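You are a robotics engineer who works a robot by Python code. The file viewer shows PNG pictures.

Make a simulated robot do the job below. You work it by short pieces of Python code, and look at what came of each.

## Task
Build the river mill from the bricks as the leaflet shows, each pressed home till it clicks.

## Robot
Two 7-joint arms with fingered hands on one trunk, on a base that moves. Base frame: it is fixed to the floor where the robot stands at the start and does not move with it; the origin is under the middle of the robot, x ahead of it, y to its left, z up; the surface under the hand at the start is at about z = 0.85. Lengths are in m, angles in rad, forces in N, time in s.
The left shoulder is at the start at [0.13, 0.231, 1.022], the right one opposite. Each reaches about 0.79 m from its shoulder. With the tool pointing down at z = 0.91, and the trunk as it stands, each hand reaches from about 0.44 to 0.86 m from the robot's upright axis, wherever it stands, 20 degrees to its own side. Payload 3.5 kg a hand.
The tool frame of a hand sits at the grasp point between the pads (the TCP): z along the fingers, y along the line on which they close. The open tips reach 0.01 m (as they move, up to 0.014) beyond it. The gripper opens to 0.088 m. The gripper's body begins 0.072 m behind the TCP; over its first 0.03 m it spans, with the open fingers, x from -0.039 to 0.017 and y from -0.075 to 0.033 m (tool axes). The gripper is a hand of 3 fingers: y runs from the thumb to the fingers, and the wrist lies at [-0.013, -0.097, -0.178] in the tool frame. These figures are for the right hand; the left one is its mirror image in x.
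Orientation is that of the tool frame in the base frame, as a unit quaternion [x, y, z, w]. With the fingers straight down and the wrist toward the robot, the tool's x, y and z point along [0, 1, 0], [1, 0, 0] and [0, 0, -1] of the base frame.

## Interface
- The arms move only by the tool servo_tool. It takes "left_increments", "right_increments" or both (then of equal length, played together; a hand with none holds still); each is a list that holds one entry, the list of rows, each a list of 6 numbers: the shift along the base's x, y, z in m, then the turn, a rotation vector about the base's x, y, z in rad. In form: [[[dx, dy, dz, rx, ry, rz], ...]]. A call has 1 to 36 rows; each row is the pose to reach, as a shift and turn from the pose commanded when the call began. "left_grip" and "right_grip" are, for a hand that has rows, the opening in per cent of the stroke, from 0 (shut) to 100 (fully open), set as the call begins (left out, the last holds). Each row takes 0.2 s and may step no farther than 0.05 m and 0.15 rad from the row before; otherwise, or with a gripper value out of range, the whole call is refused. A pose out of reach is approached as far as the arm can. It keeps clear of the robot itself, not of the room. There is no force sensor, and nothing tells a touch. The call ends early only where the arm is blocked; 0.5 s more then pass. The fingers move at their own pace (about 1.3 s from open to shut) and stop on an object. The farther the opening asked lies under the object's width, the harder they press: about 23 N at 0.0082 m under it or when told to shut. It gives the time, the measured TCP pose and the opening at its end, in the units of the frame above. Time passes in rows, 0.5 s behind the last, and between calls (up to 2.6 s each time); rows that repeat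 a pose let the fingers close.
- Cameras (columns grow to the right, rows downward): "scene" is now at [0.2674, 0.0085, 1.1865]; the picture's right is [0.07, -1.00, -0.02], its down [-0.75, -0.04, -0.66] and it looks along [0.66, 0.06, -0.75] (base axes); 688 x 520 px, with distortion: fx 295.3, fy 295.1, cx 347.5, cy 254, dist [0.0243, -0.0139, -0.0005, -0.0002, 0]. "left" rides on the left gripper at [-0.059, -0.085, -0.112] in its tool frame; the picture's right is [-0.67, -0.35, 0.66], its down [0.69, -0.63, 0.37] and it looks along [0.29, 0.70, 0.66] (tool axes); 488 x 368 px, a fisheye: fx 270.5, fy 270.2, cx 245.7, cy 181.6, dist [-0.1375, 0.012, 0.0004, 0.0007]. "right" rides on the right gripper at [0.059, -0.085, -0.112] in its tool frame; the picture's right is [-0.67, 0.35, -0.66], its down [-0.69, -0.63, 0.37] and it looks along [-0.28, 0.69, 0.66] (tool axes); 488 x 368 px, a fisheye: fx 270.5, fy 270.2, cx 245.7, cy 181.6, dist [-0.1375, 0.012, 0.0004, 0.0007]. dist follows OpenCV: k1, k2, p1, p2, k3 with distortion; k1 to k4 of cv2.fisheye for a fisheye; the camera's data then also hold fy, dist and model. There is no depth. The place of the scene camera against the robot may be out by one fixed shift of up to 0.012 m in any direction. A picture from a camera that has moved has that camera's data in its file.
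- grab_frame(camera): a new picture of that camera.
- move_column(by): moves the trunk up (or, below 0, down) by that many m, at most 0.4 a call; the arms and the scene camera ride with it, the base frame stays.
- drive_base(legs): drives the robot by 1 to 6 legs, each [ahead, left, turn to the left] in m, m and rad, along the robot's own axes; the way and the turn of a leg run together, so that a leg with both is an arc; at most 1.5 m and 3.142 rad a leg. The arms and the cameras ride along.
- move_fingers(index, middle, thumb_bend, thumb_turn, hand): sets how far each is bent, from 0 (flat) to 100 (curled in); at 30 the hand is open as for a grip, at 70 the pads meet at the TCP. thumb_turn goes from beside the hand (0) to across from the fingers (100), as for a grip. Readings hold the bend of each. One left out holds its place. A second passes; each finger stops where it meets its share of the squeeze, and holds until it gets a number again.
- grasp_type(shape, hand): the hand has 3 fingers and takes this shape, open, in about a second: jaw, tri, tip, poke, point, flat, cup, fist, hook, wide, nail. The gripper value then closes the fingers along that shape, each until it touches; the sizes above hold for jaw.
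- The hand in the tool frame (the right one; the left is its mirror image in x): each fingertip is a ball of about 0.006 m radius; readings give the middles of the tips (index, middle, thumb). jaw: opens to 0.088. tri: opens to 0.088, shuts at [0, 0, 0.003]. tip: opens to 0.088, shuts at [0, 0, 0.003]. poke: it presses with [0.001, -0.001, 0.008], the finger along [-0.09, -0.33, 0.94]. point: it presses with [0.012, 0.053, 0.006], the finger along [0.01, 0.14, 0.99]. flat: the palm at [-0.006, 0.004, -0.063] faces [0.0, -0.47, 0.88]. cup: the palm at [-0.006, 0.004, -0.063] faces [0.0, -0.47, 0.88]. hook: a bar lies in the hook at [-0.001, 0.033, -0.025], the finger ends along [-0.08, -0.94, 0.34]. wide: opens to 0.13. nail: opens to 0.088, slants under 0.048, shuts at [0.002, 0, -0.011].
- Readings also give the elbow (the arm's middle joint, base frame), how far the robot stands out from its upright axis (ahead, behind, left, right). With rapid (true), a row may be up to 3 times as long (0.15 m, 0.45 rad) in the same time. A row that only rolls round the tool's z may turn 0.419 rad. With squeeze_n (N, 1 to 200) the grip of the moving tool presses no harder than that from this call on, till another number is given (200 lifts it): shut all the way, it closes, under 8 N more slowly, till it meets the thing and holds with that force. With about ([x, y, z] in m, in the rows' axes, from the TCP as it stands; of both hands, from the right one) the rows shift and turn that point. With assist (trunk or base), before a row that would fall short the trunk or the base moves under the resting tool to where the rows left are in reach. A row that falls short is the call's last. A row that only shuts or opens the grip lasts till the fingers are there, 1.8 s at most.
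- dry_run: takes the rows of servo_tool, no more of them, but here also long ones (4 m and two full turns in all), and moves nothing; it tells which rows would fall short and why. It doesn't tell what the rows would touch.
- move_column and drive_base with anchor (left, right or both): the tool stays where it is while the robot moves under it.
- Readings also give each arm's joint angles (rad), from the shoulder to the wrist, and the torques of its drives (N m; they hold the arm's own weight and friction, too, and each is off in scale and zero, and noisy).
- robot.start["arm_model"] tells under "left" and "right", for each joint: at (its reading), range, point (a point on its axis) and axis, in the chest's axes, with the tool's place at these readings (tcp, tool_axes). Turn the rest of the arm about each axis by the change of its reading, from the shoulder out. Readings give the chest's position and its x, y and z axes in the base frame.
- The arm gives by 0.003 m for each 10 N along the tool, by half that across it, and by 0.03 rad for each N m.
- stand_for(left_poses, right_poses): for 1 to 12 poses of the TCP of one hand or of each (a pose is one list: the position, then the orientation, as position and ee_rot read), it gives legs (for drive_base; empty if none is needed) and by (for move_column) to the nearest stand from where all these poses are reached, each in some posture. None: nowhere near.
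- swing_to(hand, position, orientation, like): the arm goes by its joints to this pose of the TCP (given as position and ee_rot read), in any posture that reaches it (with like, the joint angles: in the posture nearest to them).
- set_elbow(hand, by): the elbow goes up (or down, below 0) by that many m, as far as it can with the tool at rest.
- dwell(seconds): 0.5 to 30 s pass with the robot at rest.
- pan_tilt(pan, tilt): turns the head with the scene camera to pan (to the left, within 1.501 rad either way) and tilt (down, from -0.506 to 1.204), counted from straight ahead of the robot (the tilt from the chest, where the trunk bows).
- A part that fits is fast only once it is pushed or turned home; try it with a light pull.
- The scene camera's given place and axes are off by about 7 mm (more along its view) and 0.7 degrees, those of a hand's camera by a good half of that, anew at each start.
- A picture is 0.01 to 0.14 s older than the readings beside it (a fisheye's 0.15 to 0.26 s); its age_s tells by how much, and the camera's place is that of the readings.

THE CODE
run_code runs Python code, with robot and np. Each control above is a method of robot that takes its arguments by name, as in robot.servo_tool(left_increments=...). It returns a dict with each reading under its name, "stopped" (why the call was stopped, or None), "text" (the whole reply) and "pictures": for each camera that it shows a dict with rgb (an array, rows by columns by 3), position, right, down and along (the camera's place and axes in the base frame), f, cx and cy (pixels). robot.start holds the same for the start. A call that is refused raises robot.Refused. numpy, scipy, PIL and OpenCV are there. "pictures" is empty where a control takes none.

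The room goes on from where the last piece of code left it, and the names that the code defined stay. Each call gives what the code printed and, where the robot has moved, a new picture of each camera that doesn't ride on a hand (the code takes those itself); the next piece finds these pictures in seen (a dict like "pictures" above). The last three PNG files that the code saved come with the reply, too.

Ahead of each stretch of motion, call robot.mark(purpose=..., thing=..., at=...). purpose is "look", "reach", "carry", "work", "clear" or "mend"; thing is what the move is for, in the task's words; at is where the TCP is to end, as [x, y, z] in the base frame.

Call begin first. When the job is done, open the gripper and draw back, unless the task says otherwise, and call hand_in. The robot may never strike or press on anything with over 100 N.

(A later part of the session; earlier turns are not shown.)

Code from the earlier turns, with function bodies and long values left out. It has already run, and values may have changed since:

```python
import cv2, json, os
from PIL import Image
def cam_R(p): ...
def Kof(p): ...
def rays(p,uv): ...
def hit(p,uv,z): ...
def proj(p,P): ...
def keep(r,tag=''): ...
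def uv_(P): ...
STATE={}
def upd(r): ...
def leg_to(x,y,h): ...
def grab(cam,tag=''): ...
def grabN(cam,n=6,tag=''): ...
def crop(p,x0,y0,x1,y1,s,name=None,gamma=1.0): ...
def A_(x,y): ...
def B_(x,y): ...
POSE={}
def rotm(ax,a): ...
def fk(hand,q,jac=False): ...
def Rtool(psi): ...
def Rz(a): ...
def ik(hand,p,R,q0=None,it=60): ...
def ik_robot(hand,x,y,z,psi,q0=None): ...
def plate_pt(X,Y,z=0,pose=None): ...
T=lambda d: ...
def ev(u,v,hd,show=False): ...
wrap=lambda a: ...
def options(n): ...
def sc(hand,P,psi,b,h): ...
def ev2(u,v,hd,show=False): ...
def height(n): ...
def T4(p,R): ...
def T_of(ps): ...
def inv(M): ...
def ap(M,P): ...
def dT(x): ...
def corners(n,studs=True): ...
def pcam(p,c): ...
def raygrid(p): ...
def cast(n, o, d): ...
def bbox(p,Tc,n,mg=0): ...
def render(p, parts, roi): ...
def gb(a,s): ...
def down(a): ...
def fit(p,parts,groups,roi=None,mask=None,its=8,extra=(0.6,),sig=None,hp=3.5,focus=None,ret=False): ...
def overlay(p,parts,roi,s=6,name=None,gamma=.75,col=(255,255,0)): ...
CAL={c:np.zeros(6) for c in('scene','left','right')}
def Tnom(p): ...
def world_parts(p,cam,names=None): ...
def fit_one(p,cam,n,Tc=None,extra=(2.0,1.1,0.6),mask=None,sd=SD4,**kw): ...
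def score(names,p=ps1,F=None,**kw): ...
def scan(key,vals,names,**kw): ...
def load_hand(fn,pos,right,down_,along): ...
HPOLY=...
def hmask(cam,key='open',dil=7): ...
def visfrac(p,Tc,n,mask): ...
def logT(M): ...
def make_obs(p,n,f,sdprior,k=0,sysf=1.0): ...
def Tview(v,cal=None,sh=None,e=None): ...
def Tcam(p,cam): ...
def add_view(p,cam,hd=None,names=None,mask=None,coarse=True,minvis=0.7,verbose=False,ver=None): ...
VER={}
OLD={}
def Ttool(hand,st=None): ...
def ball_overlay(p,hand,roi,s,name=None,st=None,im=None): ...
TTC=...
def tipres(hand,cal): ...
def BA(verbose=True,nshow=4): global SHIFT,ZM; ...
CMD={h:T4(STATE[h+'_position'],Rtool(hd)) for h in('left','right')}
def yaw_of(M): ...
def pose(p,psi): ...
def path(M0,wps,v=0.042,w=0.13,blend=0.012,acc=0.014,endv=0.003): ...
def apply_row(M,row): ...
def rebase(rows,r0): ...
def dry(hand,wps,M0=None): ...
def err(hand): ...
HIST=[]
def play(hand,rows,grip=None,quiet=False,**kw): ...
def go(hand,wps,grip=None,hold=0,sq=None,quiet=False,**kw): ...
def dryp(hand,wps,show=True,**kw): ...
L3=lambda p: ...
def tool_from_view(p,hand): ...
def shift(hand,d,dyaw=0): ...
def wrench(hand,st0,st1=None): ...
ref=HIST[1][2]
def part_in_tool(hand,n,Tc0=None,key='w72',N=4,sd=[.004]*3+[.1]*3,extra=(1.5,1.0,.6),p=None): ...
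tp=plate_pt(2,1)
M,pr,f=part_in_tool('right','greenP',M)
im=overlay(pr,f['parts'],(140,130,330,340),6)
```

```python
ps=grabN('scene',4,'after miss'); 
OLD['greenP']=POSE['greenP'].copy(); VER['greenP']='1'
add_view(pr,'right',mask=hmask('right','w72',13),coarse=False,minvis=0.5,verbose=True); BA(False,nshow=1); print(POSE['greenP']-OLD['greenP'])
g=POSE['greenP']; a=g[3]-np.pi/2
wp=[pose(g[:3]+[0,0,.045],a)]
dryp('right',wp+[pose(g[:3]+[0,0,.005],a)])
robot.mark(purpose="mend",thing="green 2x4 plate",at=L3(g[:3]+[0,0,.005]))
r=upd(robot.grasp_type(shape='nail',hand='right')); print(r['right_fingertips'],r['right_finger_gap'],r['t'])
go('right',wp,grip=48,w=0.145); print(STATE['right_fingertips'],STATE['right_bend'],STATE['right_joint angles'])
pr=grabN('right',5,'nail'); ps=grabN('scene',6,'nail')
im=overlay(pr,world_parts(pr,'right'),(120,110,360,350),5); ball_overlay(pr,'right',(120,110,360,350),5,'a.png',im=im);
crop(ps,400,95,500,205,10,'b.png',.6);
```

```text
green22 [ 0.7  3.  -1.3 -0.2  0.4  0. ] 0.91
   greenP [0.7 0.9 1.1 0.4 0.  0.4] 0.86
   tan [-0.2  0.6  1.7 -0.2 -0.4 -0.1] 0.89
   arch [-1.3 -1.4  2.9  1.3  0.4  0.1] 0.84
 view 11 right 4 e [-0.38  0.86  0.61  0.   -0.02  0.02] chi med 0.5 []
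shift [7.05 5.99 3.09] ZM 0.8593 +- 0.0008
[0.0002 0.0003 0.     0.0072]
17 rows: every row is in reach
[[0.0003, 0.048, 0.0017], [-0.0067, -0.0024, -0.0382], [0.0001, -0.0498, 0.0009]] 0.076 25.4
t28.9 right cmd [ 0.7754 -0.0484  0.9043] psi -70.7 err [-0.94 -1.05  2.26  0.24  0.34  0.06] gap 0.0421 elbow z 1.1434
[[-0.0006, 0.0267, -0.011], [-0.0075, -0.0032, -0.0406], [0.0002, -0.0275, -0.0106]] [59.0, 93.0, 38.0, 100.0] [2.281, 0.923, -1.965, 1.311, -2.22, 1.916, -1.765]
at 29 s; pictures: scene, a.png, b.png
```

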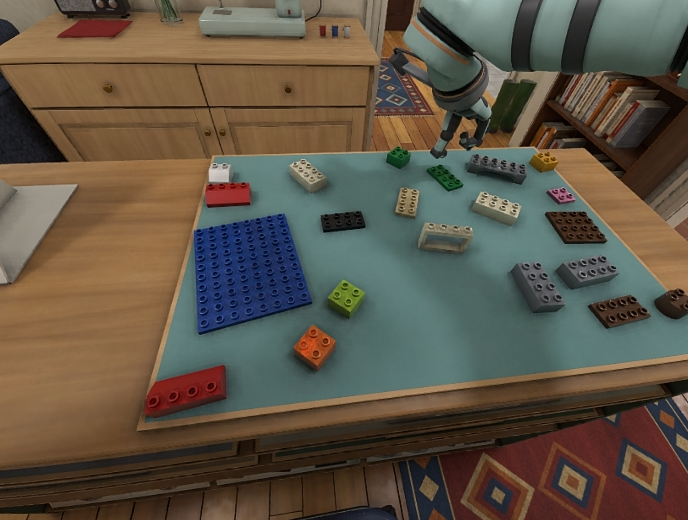

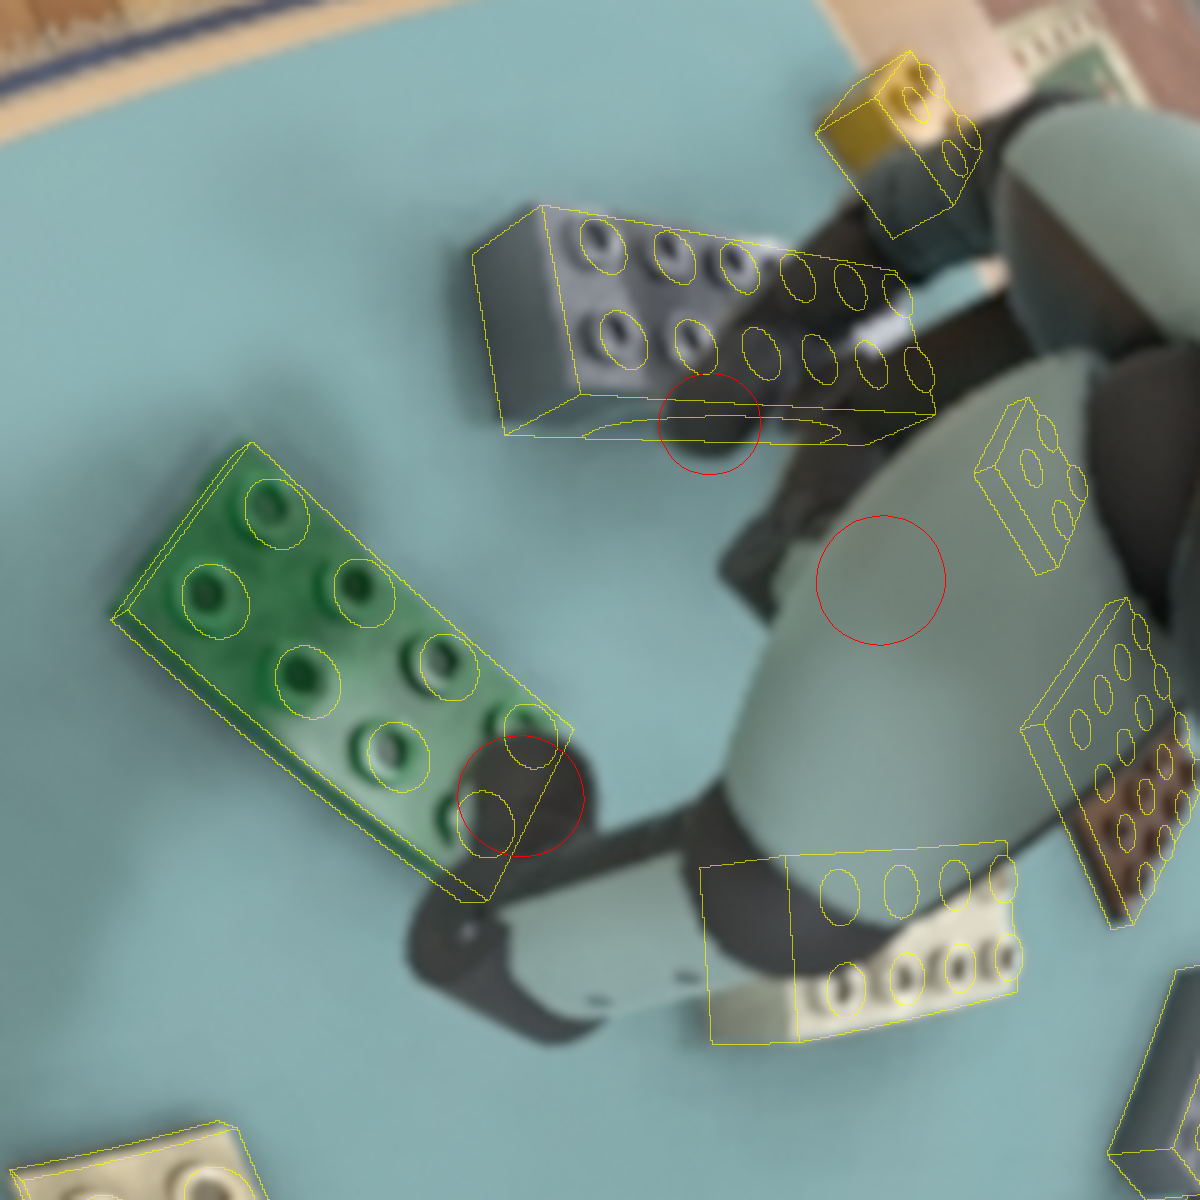

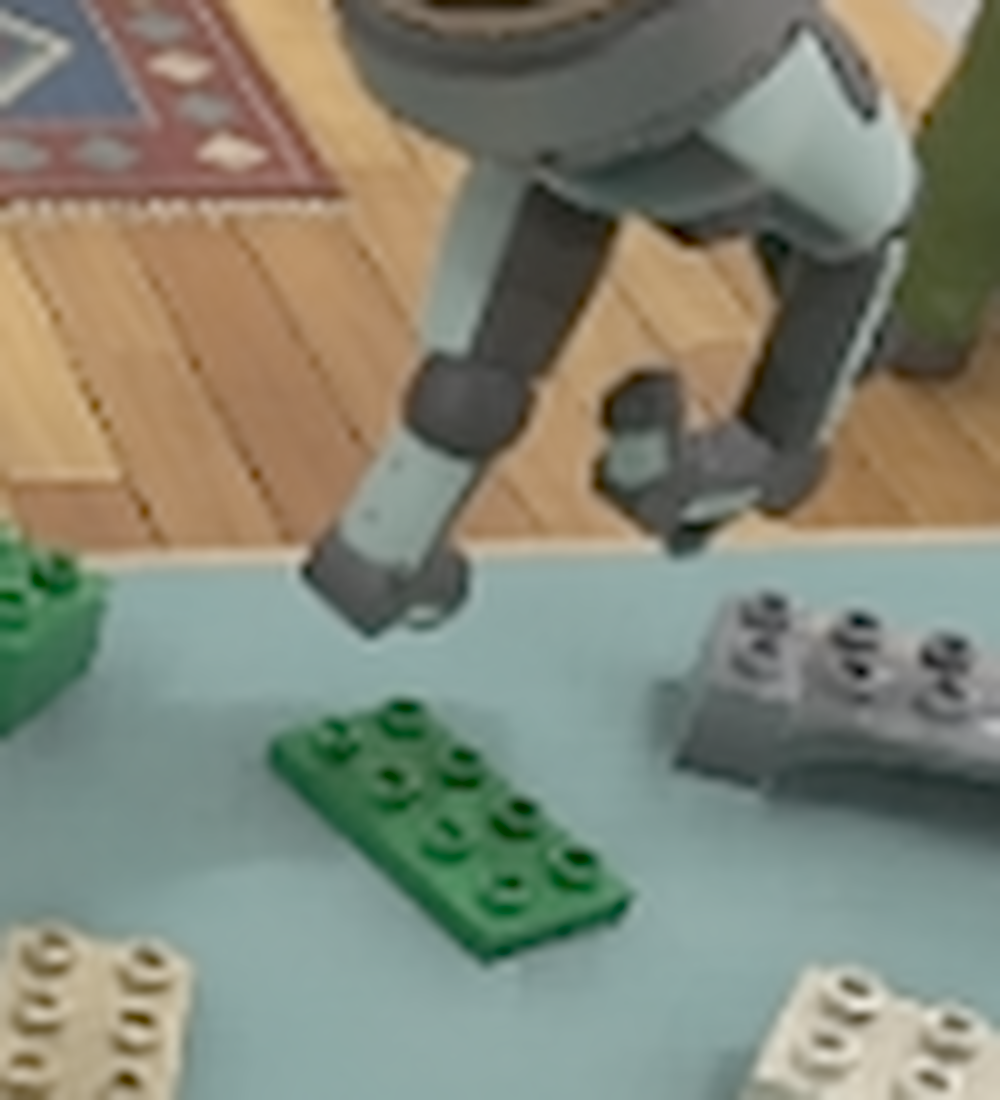

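```python
HPOLY['n42']=np.array([(660,420),(690,360),(760,290),(865,195),(900,150),(1030,95),(1200,120),(1500,200),(1840,400),(1840,1290),(1370,1290),(1370,950),(1170,720),(1030,860),(870,950),(790,980),(620,1015),(560,1048),(410,980),(405,930),(460,860),(460,780),(510,735),(570,730),(600,790),(620,825),(715,790),(770,625),(715,570),(775,470),(780,420),(740,460),(690,460)])/5+[120,110]
add_view(pr,'right',mask=hmask('right','n42'),coarse=False,minvis=0.5,verbose=True); BA(True,nshow=1)
Mt=tool_from_view(pr,'right'); print('seen',Mt[:3,3],'cmd',CMD['right'][:3,3])
for n in('greenP','arch','creamB','green22','tan'):
    print(n,(ap(inv(Mt)@T_of(POSE[n]),corners(n,False)[4:])*1e3).round(1).tolist())
# side view grid: the tool's y-z plane drawn into the scene picture
x0,y0,s=415,100,14; im=crop(ps,x0,y0,x0+90,y0+75,s,None,.5); Ti=inv(Tcam(ps,'scene'))@Mt
for y in np.arange(-.06,.071,.01):
    for z in np.arange(-.06,.011,.01):
        q=(pcam(ps,ap(Ti,[0,y,z]))[0]-[x0,y0]+.5)*s; cv2.circle(im,(int(q[0]),int(q[1])),5 if abs(y)<1e-6 or abs(z)<1e-6 else 3,(255,0,0),-1)
Image.fromarray(im).save('a.png')
```

```text
green22 [ 0.8  0.1  1.3 -2.  -1.1 -0.2] 0.81
   greenP [ 1.5  0.9  0.9  1.6  0.3 -0.1] 0.73
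   greyB [ 0.8 -1.7 -0.8 -0.9 -0.5 -0. ] 0.91
   brownP [ 1.4 -3.3 -2.1  1.2  0.8 -0.8] 0.87
   round [ 1.2 -1.1  0.3 -0.6  0.2  0.5] 0.84
scene [ 1.89  9.17 -3.31 -0.27  0.14  0.13] +- [1.15 1.29 2.71 0.05 0.06 0.06]
left [ 3.01  1.82 -0.94 -0.23  0.34 -0.19] +- [0.65 0.63 1.   0.1  0.1  0.08]
right [ 3.19  0.18  2.8  -0.13 -0.03  0.1 ] +- [0.51 0.44 0.66 0.06 0.06 0.06]
 view 12 right 5 e [ 0.15  0.26 -0.06  0.04 -0.04 -0.03] chi med 1.1 []
shift [7.59 5.62 2.84] ZM 0.8591 +- 0.0007
seen [ 0.7744 -0.0506  0.9065] cmd [ 0.7754 -0.0484  0.9043]
greenP [[-30.4, 13.9, 41.1], [33.6, 14.2, 40.8], [33.7, -17.8, 40.9], [-30.3, -18.1, 41.2]]
arch [[0.4, 51.5, 28.1], [-69.3, 117.6, 28.2], [-47.2, 140.8, 28.0], [22.4, 74.7, 27.9]]
creamB [[-84.2, -15.1, 28.6], [-138.4, 18.9, 28.7], [-121.4, 46.0, 28.6], [-67.2, 12.0, 28.4]]
green22 [[57.8, -58.7, 28.1], [70.6, -29.4, 28.0], [99.9, -42.2, 27.9], [87.1, -71.5, 28.0]]
tan [[-61.3, -109.8, 41.5], [-13.1, -67.7, 41.2], [7.9, -91.8, 41.2], [-40.3, -133.9, 41.5]]
at 29 s; pictures: a.png
```

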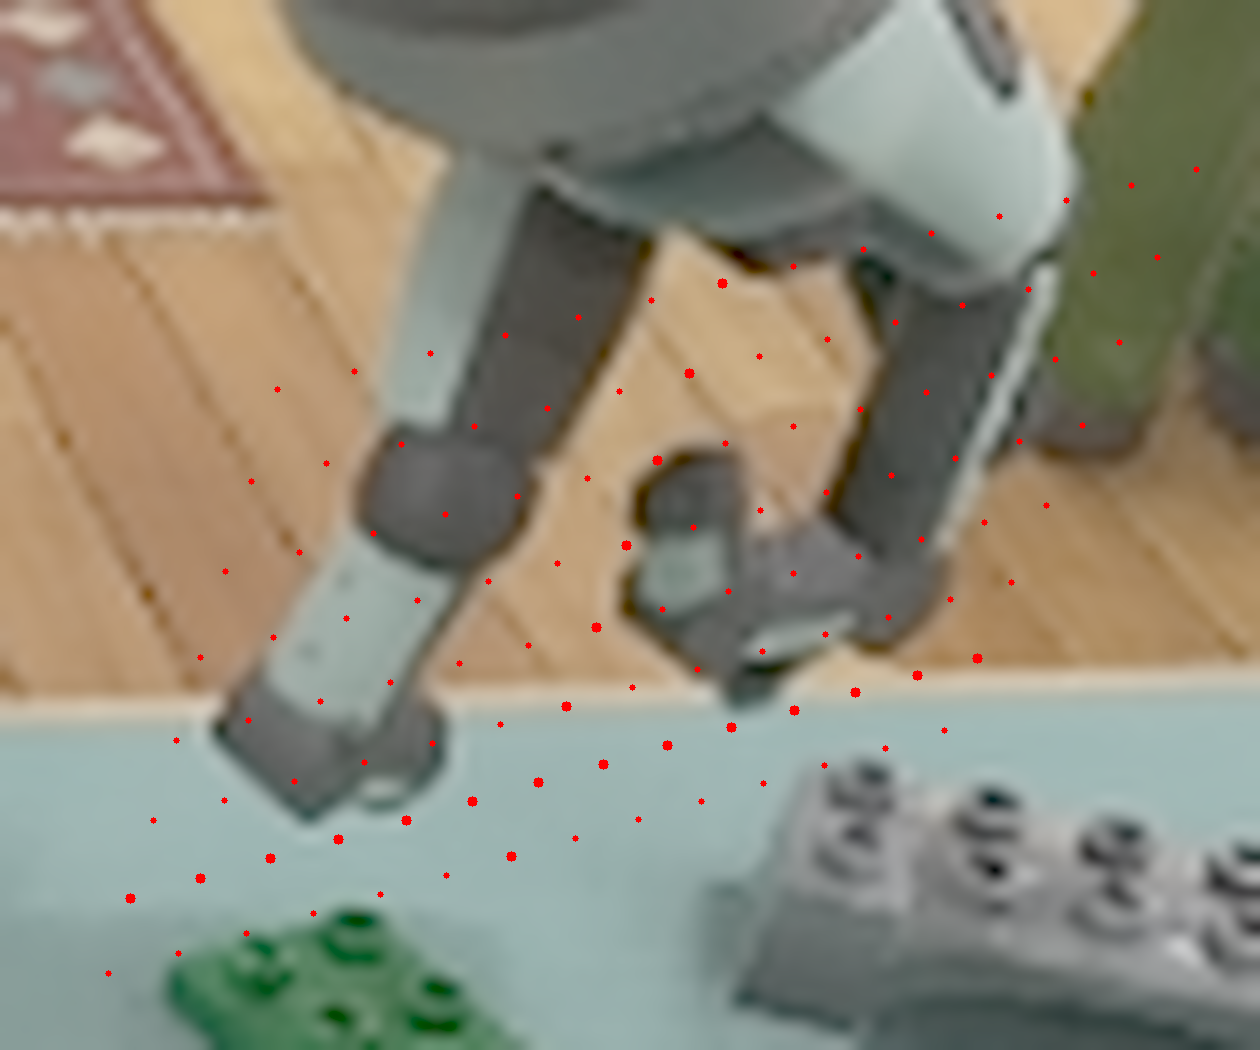

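```python
# re-anchor my bookkeeping of the commanded pose to what the camera sees (no motion)
CMD['right'][:3,3]=Mt[:3,3]
g=POSE['greenP']; a=g[3]-np.pi/2
robot.mark(purpose="reach",thing="green 2x4 plate",at=L3(g[:3]+[0,0,-.003]))
go('right',[pose(g[:3]+[0,0,.02],a),pose(g[:3]+[0,0,.001],a)],grip=44,v=0.015); ref=dict(STATE); print(STATE['right_fingertips'],wrench('right',HIST[-2][2]))
M,pr,f=part_in_tool('right','greenP',key='n42')
im=overlay(pr,world_parts(pr,'right'),(140,130,330,340),6); ball_overlay(pr,'right',(140,130,330,340),6,'a.png',im=im);
ps=grabN('scene',6,'nail'); crop(ps,405,120,505,210,10,'b.png',.6);
```

```text
t30.3 right cmd [ 0.776  -0.0486  0.8601] psi -70.7 err [-0.98  0.1  -0.67  0.24  0.34  0.16] gap 0.0392 elbow z 1.1212
[[0.0003, 0.0249, -0.01], [-0.0075, -0.0032, -0.0406], [0.0007, -0.0262, -0.0108]] [ 0.6768  0.1361 -0.6959]
greenP in tool mm [0.13 1.12 1.7 ] up axis deg [0.4  0.04] x axis 0.54 expl 0.75
at 30 s; pictures: scene, a.png, b.png
```

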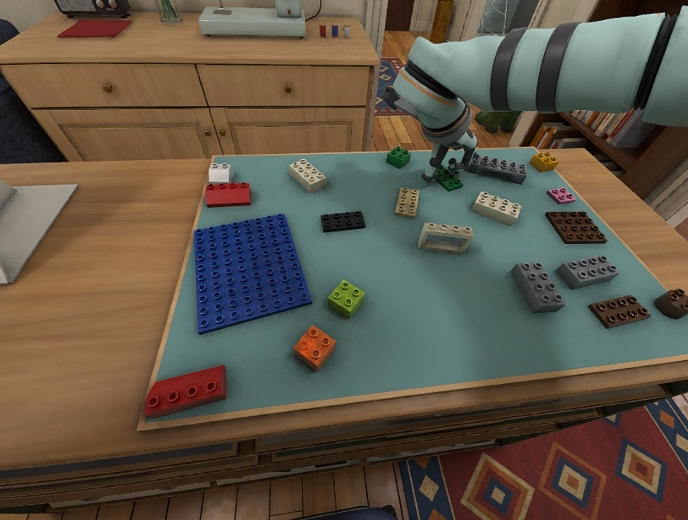

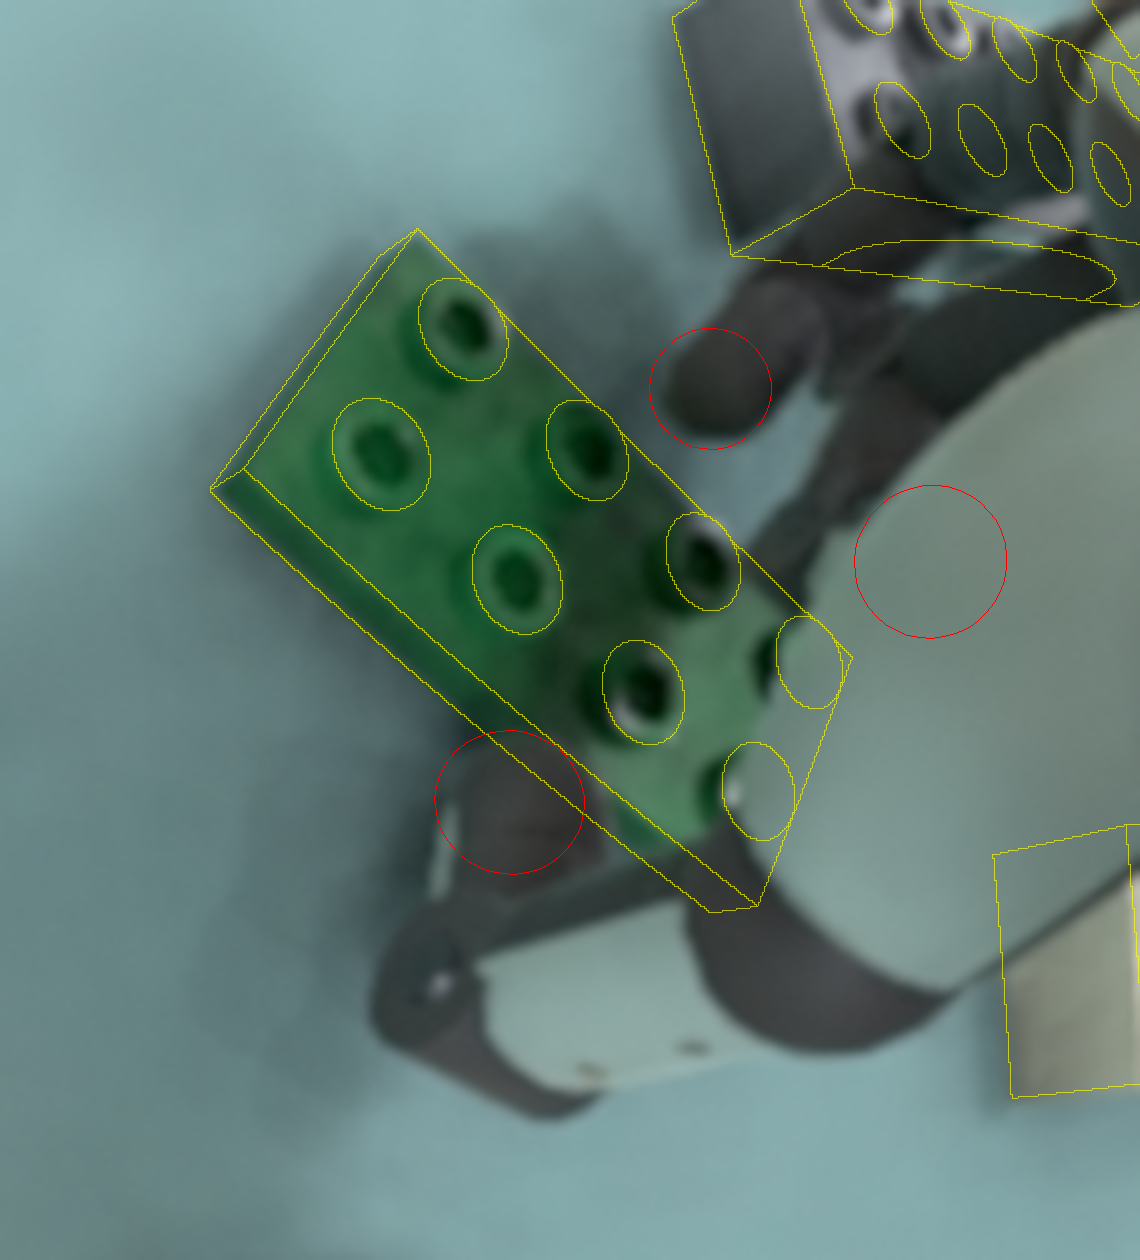

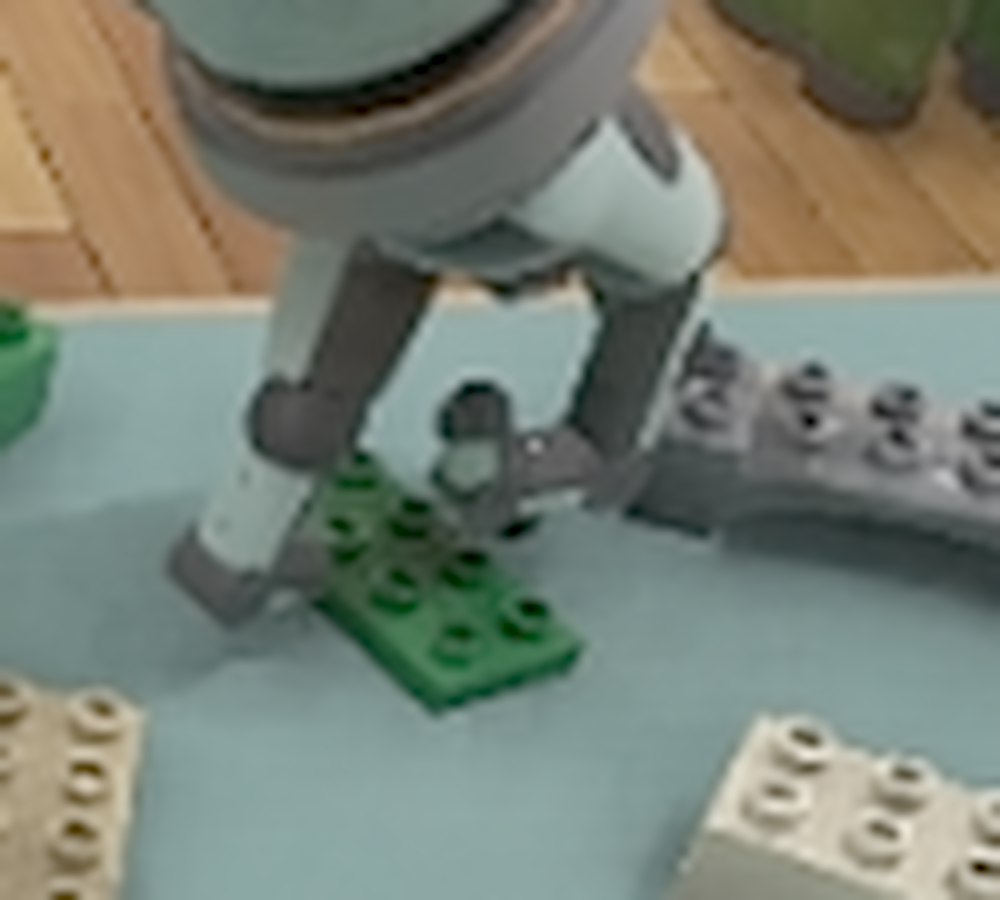

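```python
go('right',[shift('right',Rtool(a)@[0,0.0012,0.0045])],v=0.003); F=wrench('right',ref); print(STATE['right_fingertips'],F)
if F[2]<1.5:
    go('right',[shift('right',[0,0,-0.0015])]); F=wrench('right',ref); print(STATE['right_fingertips'],F)
M,pr,f=part_in_tool('right','greenP',key='n42')
im=overlay(pr,world_parts(pr,'right'),(140,130,330,340),6); ball_overlay(pr,'right',(140,130,330,340),6,'a.png',im=im);
ps=grabN('scene',6,'nail'); crop(ps,405,120,505,210,10,'b.png',.6);
```

```text
t30.9 right cmd [ 0.7759 -0.0498  0.8556] psi -70.7 err [ 0.98  1.19 -0.57  0.24  0.34  0.16] gap 0.0392 elbow z 1.1195
[[0.0003, 0.0249, -0.01], [-0.0075, -0.0032, -0.0406], [0.0007, -0.0262, -0.0108]] [ 0.6975  0.1308 -0.8391]
t31.4 right cmd [ 0.7759 -0.0498  0.8541] psi -70.7 err [-0.72 -0.21  0.63  0.24  0.34  0.05] gap 0.0393 elbow z 1.1178
[[0.0003, 0.0249, -0.01], [-0.0075, -0.0032, -0.0406], [0.0007, -0.0262, -0.0108]] [ 0.5753 -0.6662 -0.8364]
greenP in tool mm [-0.47 -0.64 -3.47] up axis deg [ 0.45 -0.58] x axis 0.5 expl 0.74
at 31 s; pictures: scene, a.png, b.png
```

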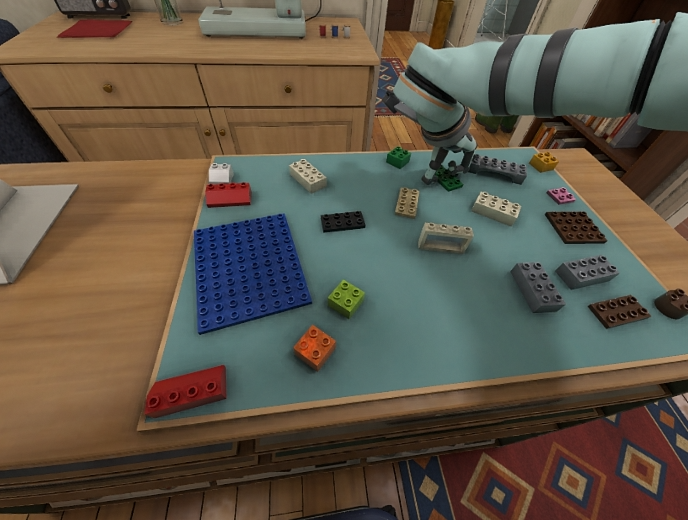

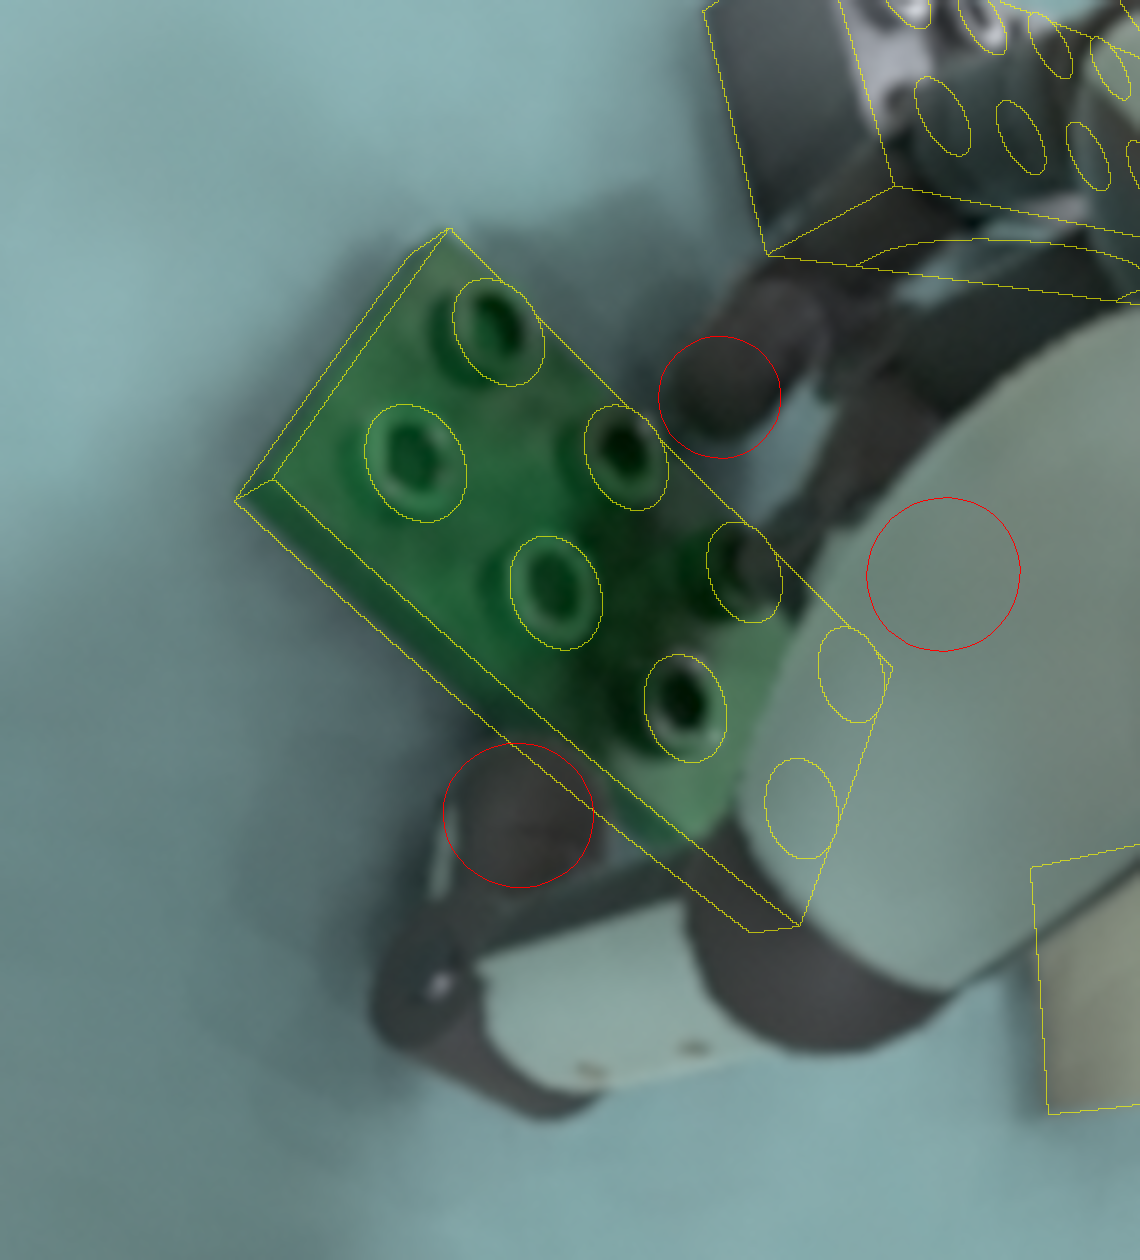

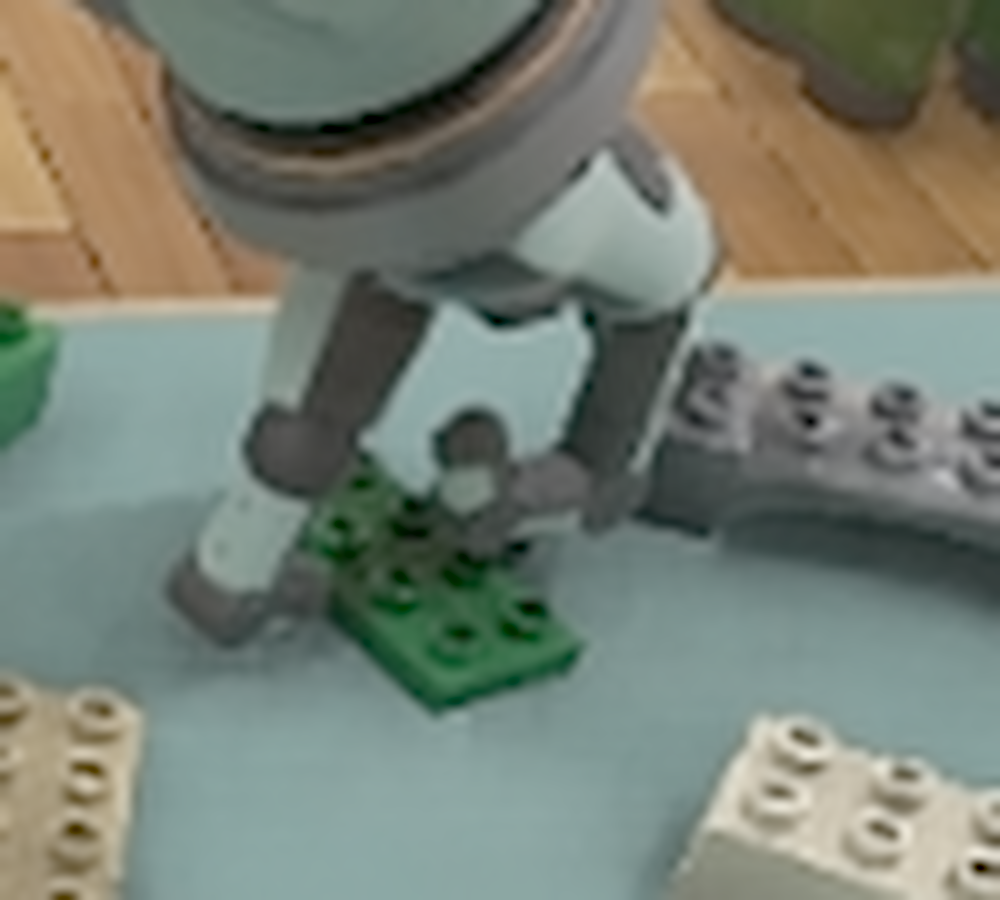

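```python
ref2=dict(STATE)
go('right',[shift('right',[0,0,-0.002])]); F=wrench('right',ref2); print(STATE['right_fingertips'],F)
M,pr,f=part_in_tool('right','greenP',key='n42')
if F[2]>1.2:
    play('right',np.zeros((1,6)),grip=0,squeeze_n=5); print(STATE['right_fingertips'],wrench('right',ref2),STATE['right_bend'])
    M,pr,f=part_in_tool('right','greenP',M,key='n42')
im=overlay(pr,f['parts'],(140,130,330,340),6); ball_overlay(pr,'right',(140,130,330,340),6,'a.png',im=im);
ps=grabN('scene',6,'nail'); crop(ps,405,120,505,210,10,'b.png',.6);
```

```text
t32.2 right cmd [ 0.7759 -0.0498  0.8521] psi -70.7 err [-1.02  1.09  1.93  0.12  0.23  0.16] gap 0.0399 elbow z 1.1162
[[0.0006, 0.0259, -0.0115], [-0.0075, -0.0032, -0.0406], [0.0004, -0.0258, -0.0123]] [-0.9399 -0.0903  4.0697]
greenP in tool mm [ 0.41 -0.61 -5.38] up axis deg [0.6  0.08] x axis 0.7 expl 0.73
t32.9 right cmd [ 0.7759 -0.0498  0.8521] psi -70.7 err [-1.02  0.99  1.83  0.12  0.23  0.05] gap 0.0303 elbow z 1.1162
[[0.001, 0.0195, -0.0114], [-0.0075, -0.0032, -0.0406], [0.0013, -0.0226, -0.0106]] [-1.9521  0.0514  4.6836] [69.0, 93.0, 44.0, 100.0]
greenP in tool mm [ 0.62 -0.75 -5.63] up axis deg [0.48 0.11] x axis 0.42 expl 0.72
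at 33 s; pictures: scene, a.png, b.png
```

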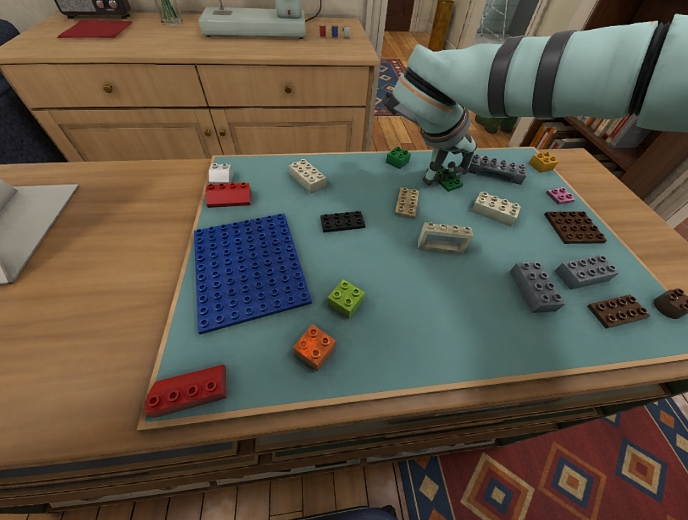

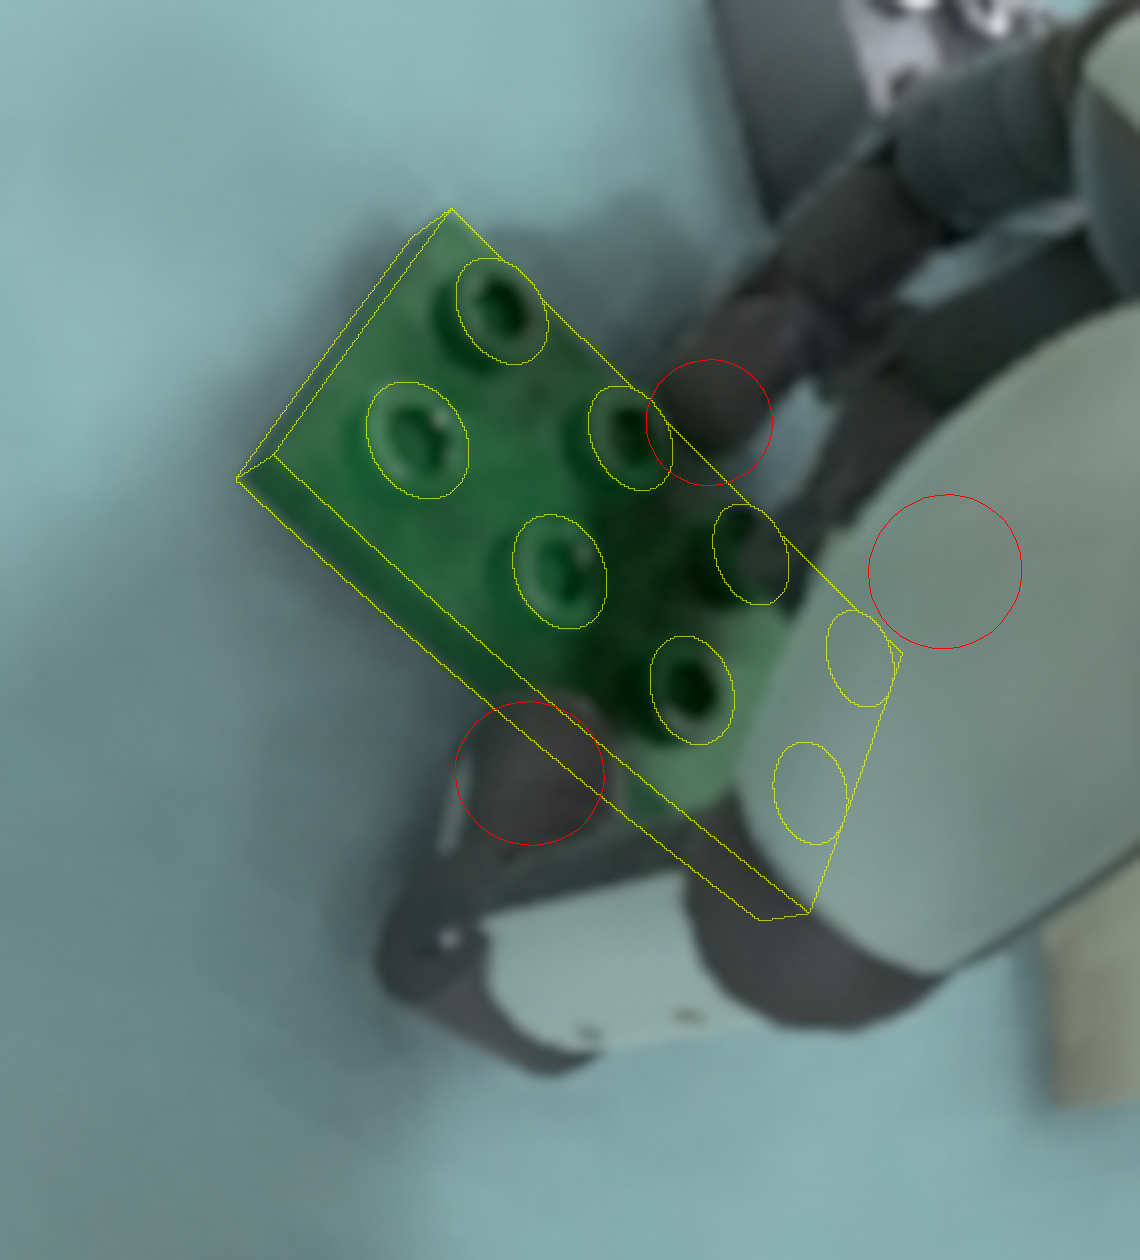

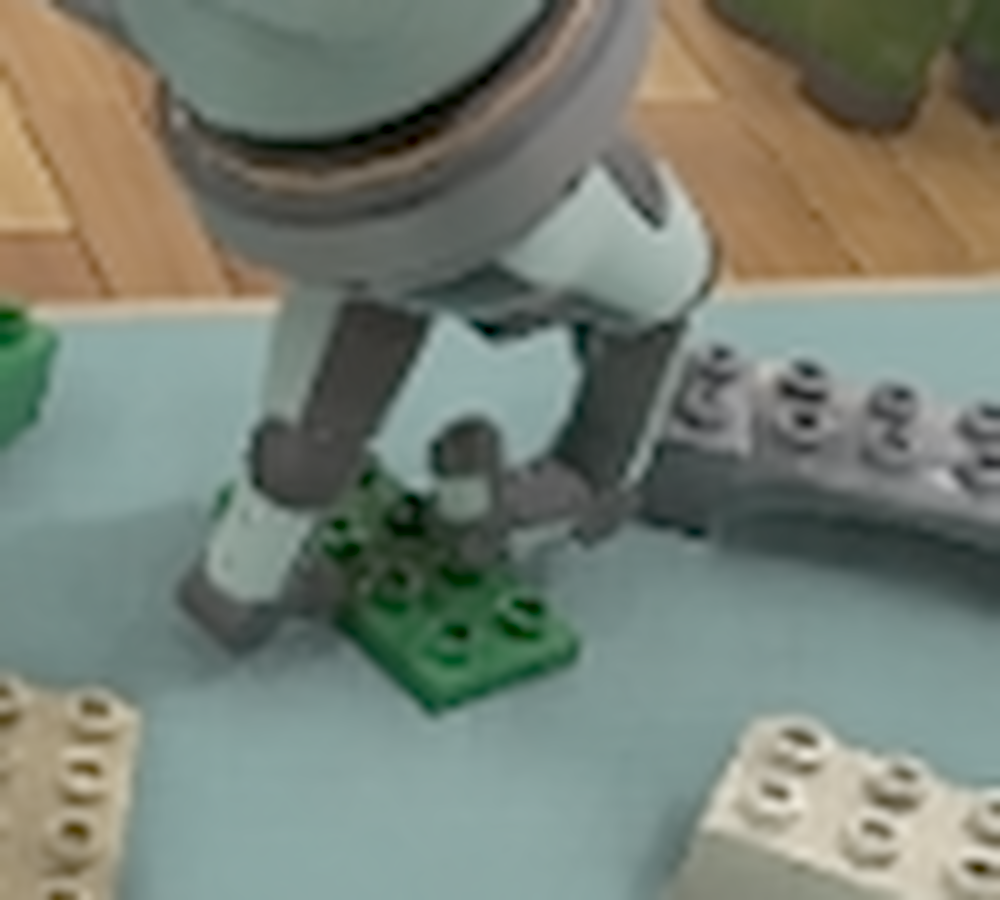

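```python
robot.mark(purpose="carry",thing="green 2x4 plate",at=L3(tp+[0,0,-.004]))
go('right',[shift('right',[0,0,0.03])],v=0.008,acc=0.004); print(STATE['right_fingertips'],wrench('right',ref2),STATE['right_bend'])
M,pr,f=part_in_tool('right','greenP',M,key='n42',sd=[.004]*3+[.2]*3,extra=(2.5,1.5,1,.6))
im=overlay(pr,f['parts'],(140,130,330,340),6,'a.png')
ps=grabN('scene',6,'nail'); crop(ps,405,110,505,200,10,'b.png',.6);
```

```text
t34.6 right cmd [ 0.7759 -0.0498  0.8821] psi -70.7 err [-1.22  1.69  1.63  0.24  0.34  0.16] gap 0.0208 elbow z 1.1338
[[0.0015, 0.0143, -0.0101], [-0.0069, -0.0027, -0.0473], [0.0008, -0.0193, -0.0105]] [-0.8353  0.4475  0.9732] [71.0, 99.0, 50.0, 100.0]
greenP in tool mm [ 1.8  -1.45 -6.54] up axis deg [  0.39 -11.34] x axis -3.02 expl 0.63
at 35 s; pictures: scene, a.png, b.png
```

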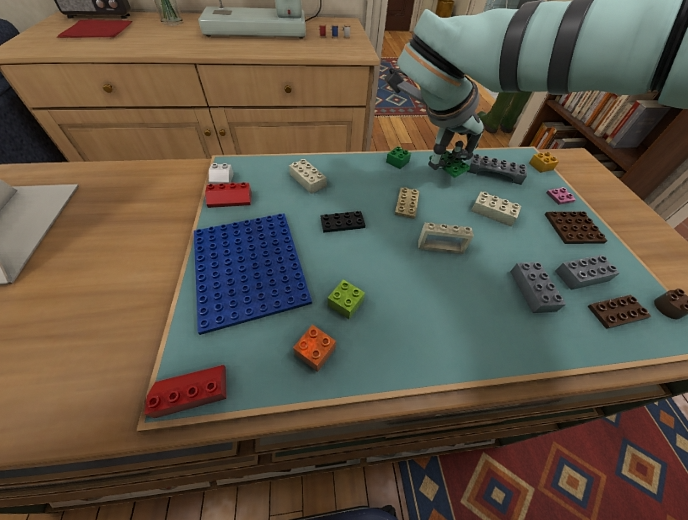

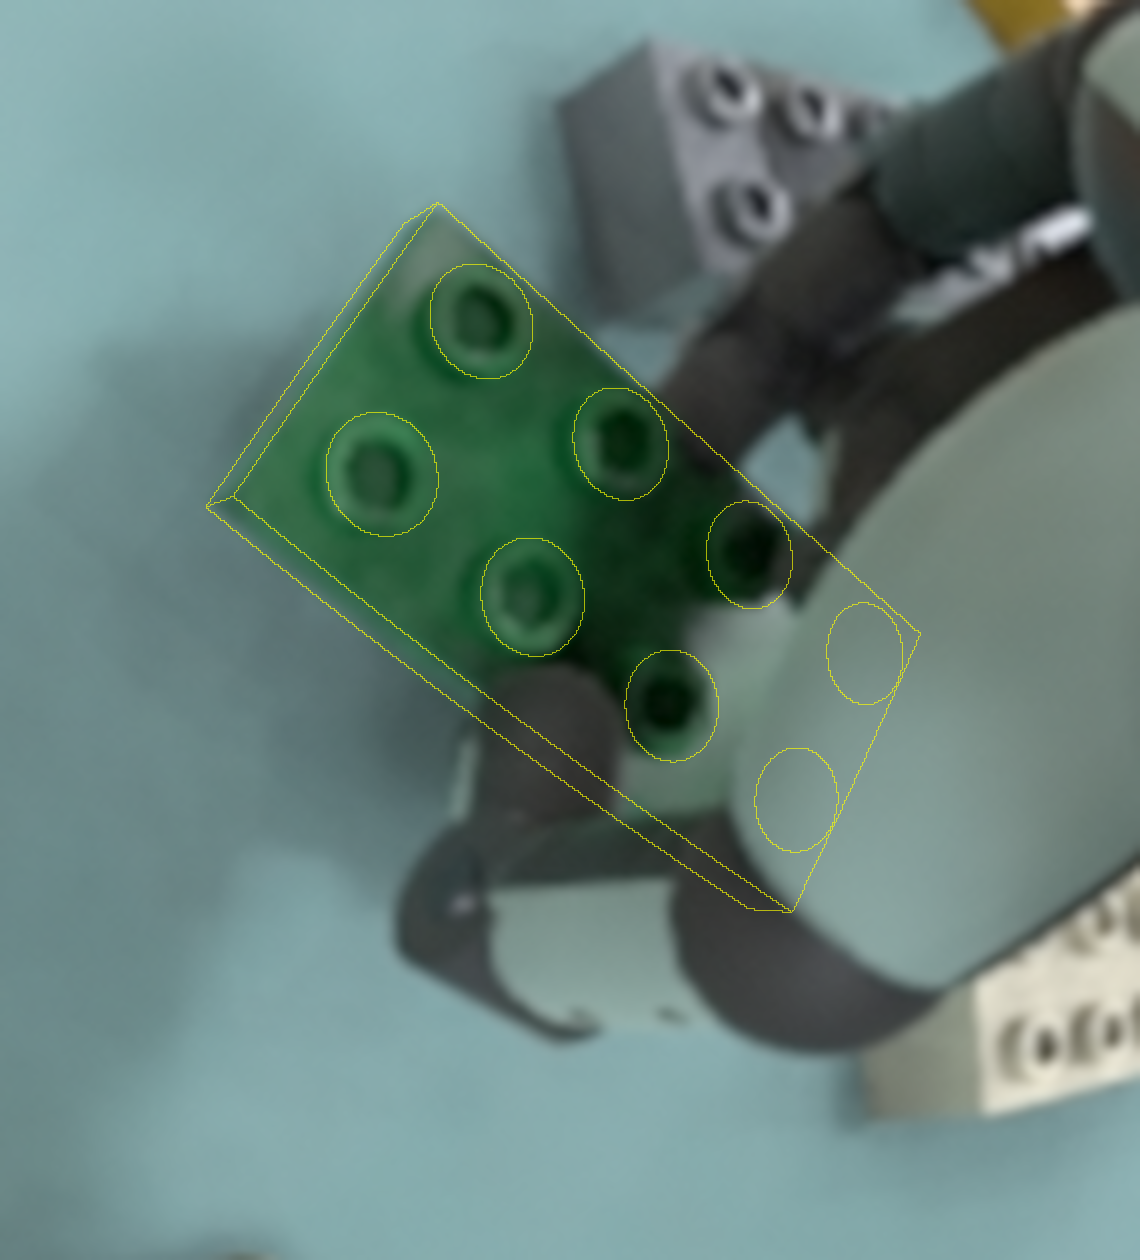

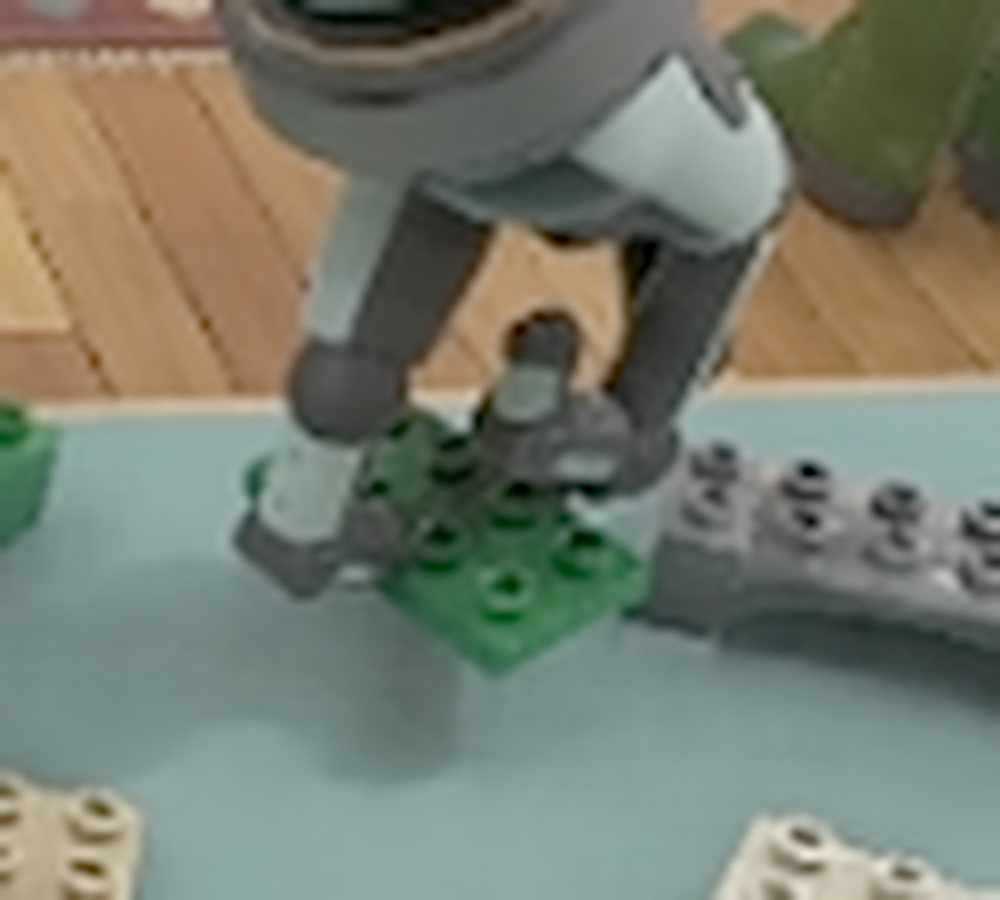

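```python
HPOLY['n25']=np.array([(665,400),(700,330),(760,260),(870,170),(900,120),(1080,30),(1140,0),(2088,200),(2088,1428),(1500,1428),(1500,1100),(1140,850),(940,990),(870,1040),(790,1055),(700,1015),(600,1035),(560,1048),(400,960),(395,900),(440,830),(465,730),(500,670),(560,655),(615,700),(625,810),(725,805),(740,740),(790,610),(760,540),(810,510),(820,430),(770,430),(720,480),(680,450)])/6+[140,130]
M,pr,f=part_in_tool('right','greenP',M,key='n25',sd=[.004]*3+[.2]*3,extra=(2.5,1.5,1,.6))
im=overlay(pr,f['parts'],(140,130,330,340),6,'a.png',gamma=.5)
r=robot.dry_run(right_increments=[[[0,0,0,0,0,0]]]); print(r['text'])
```

```text
greenP in tool mm [ 1.78 -1.31 -6.26] up axis deg [  0.19 -11.53] x axis -2.94 expl 0.69
every row is in reach
right fingertips at the last pose, as now bent (base frame): [[0.776, -0.064, 0.892], [0.768, -0.046, 0.929], [0.777, -0.03, 0.893]]
at 35 s; pictures: scene, a.png
```

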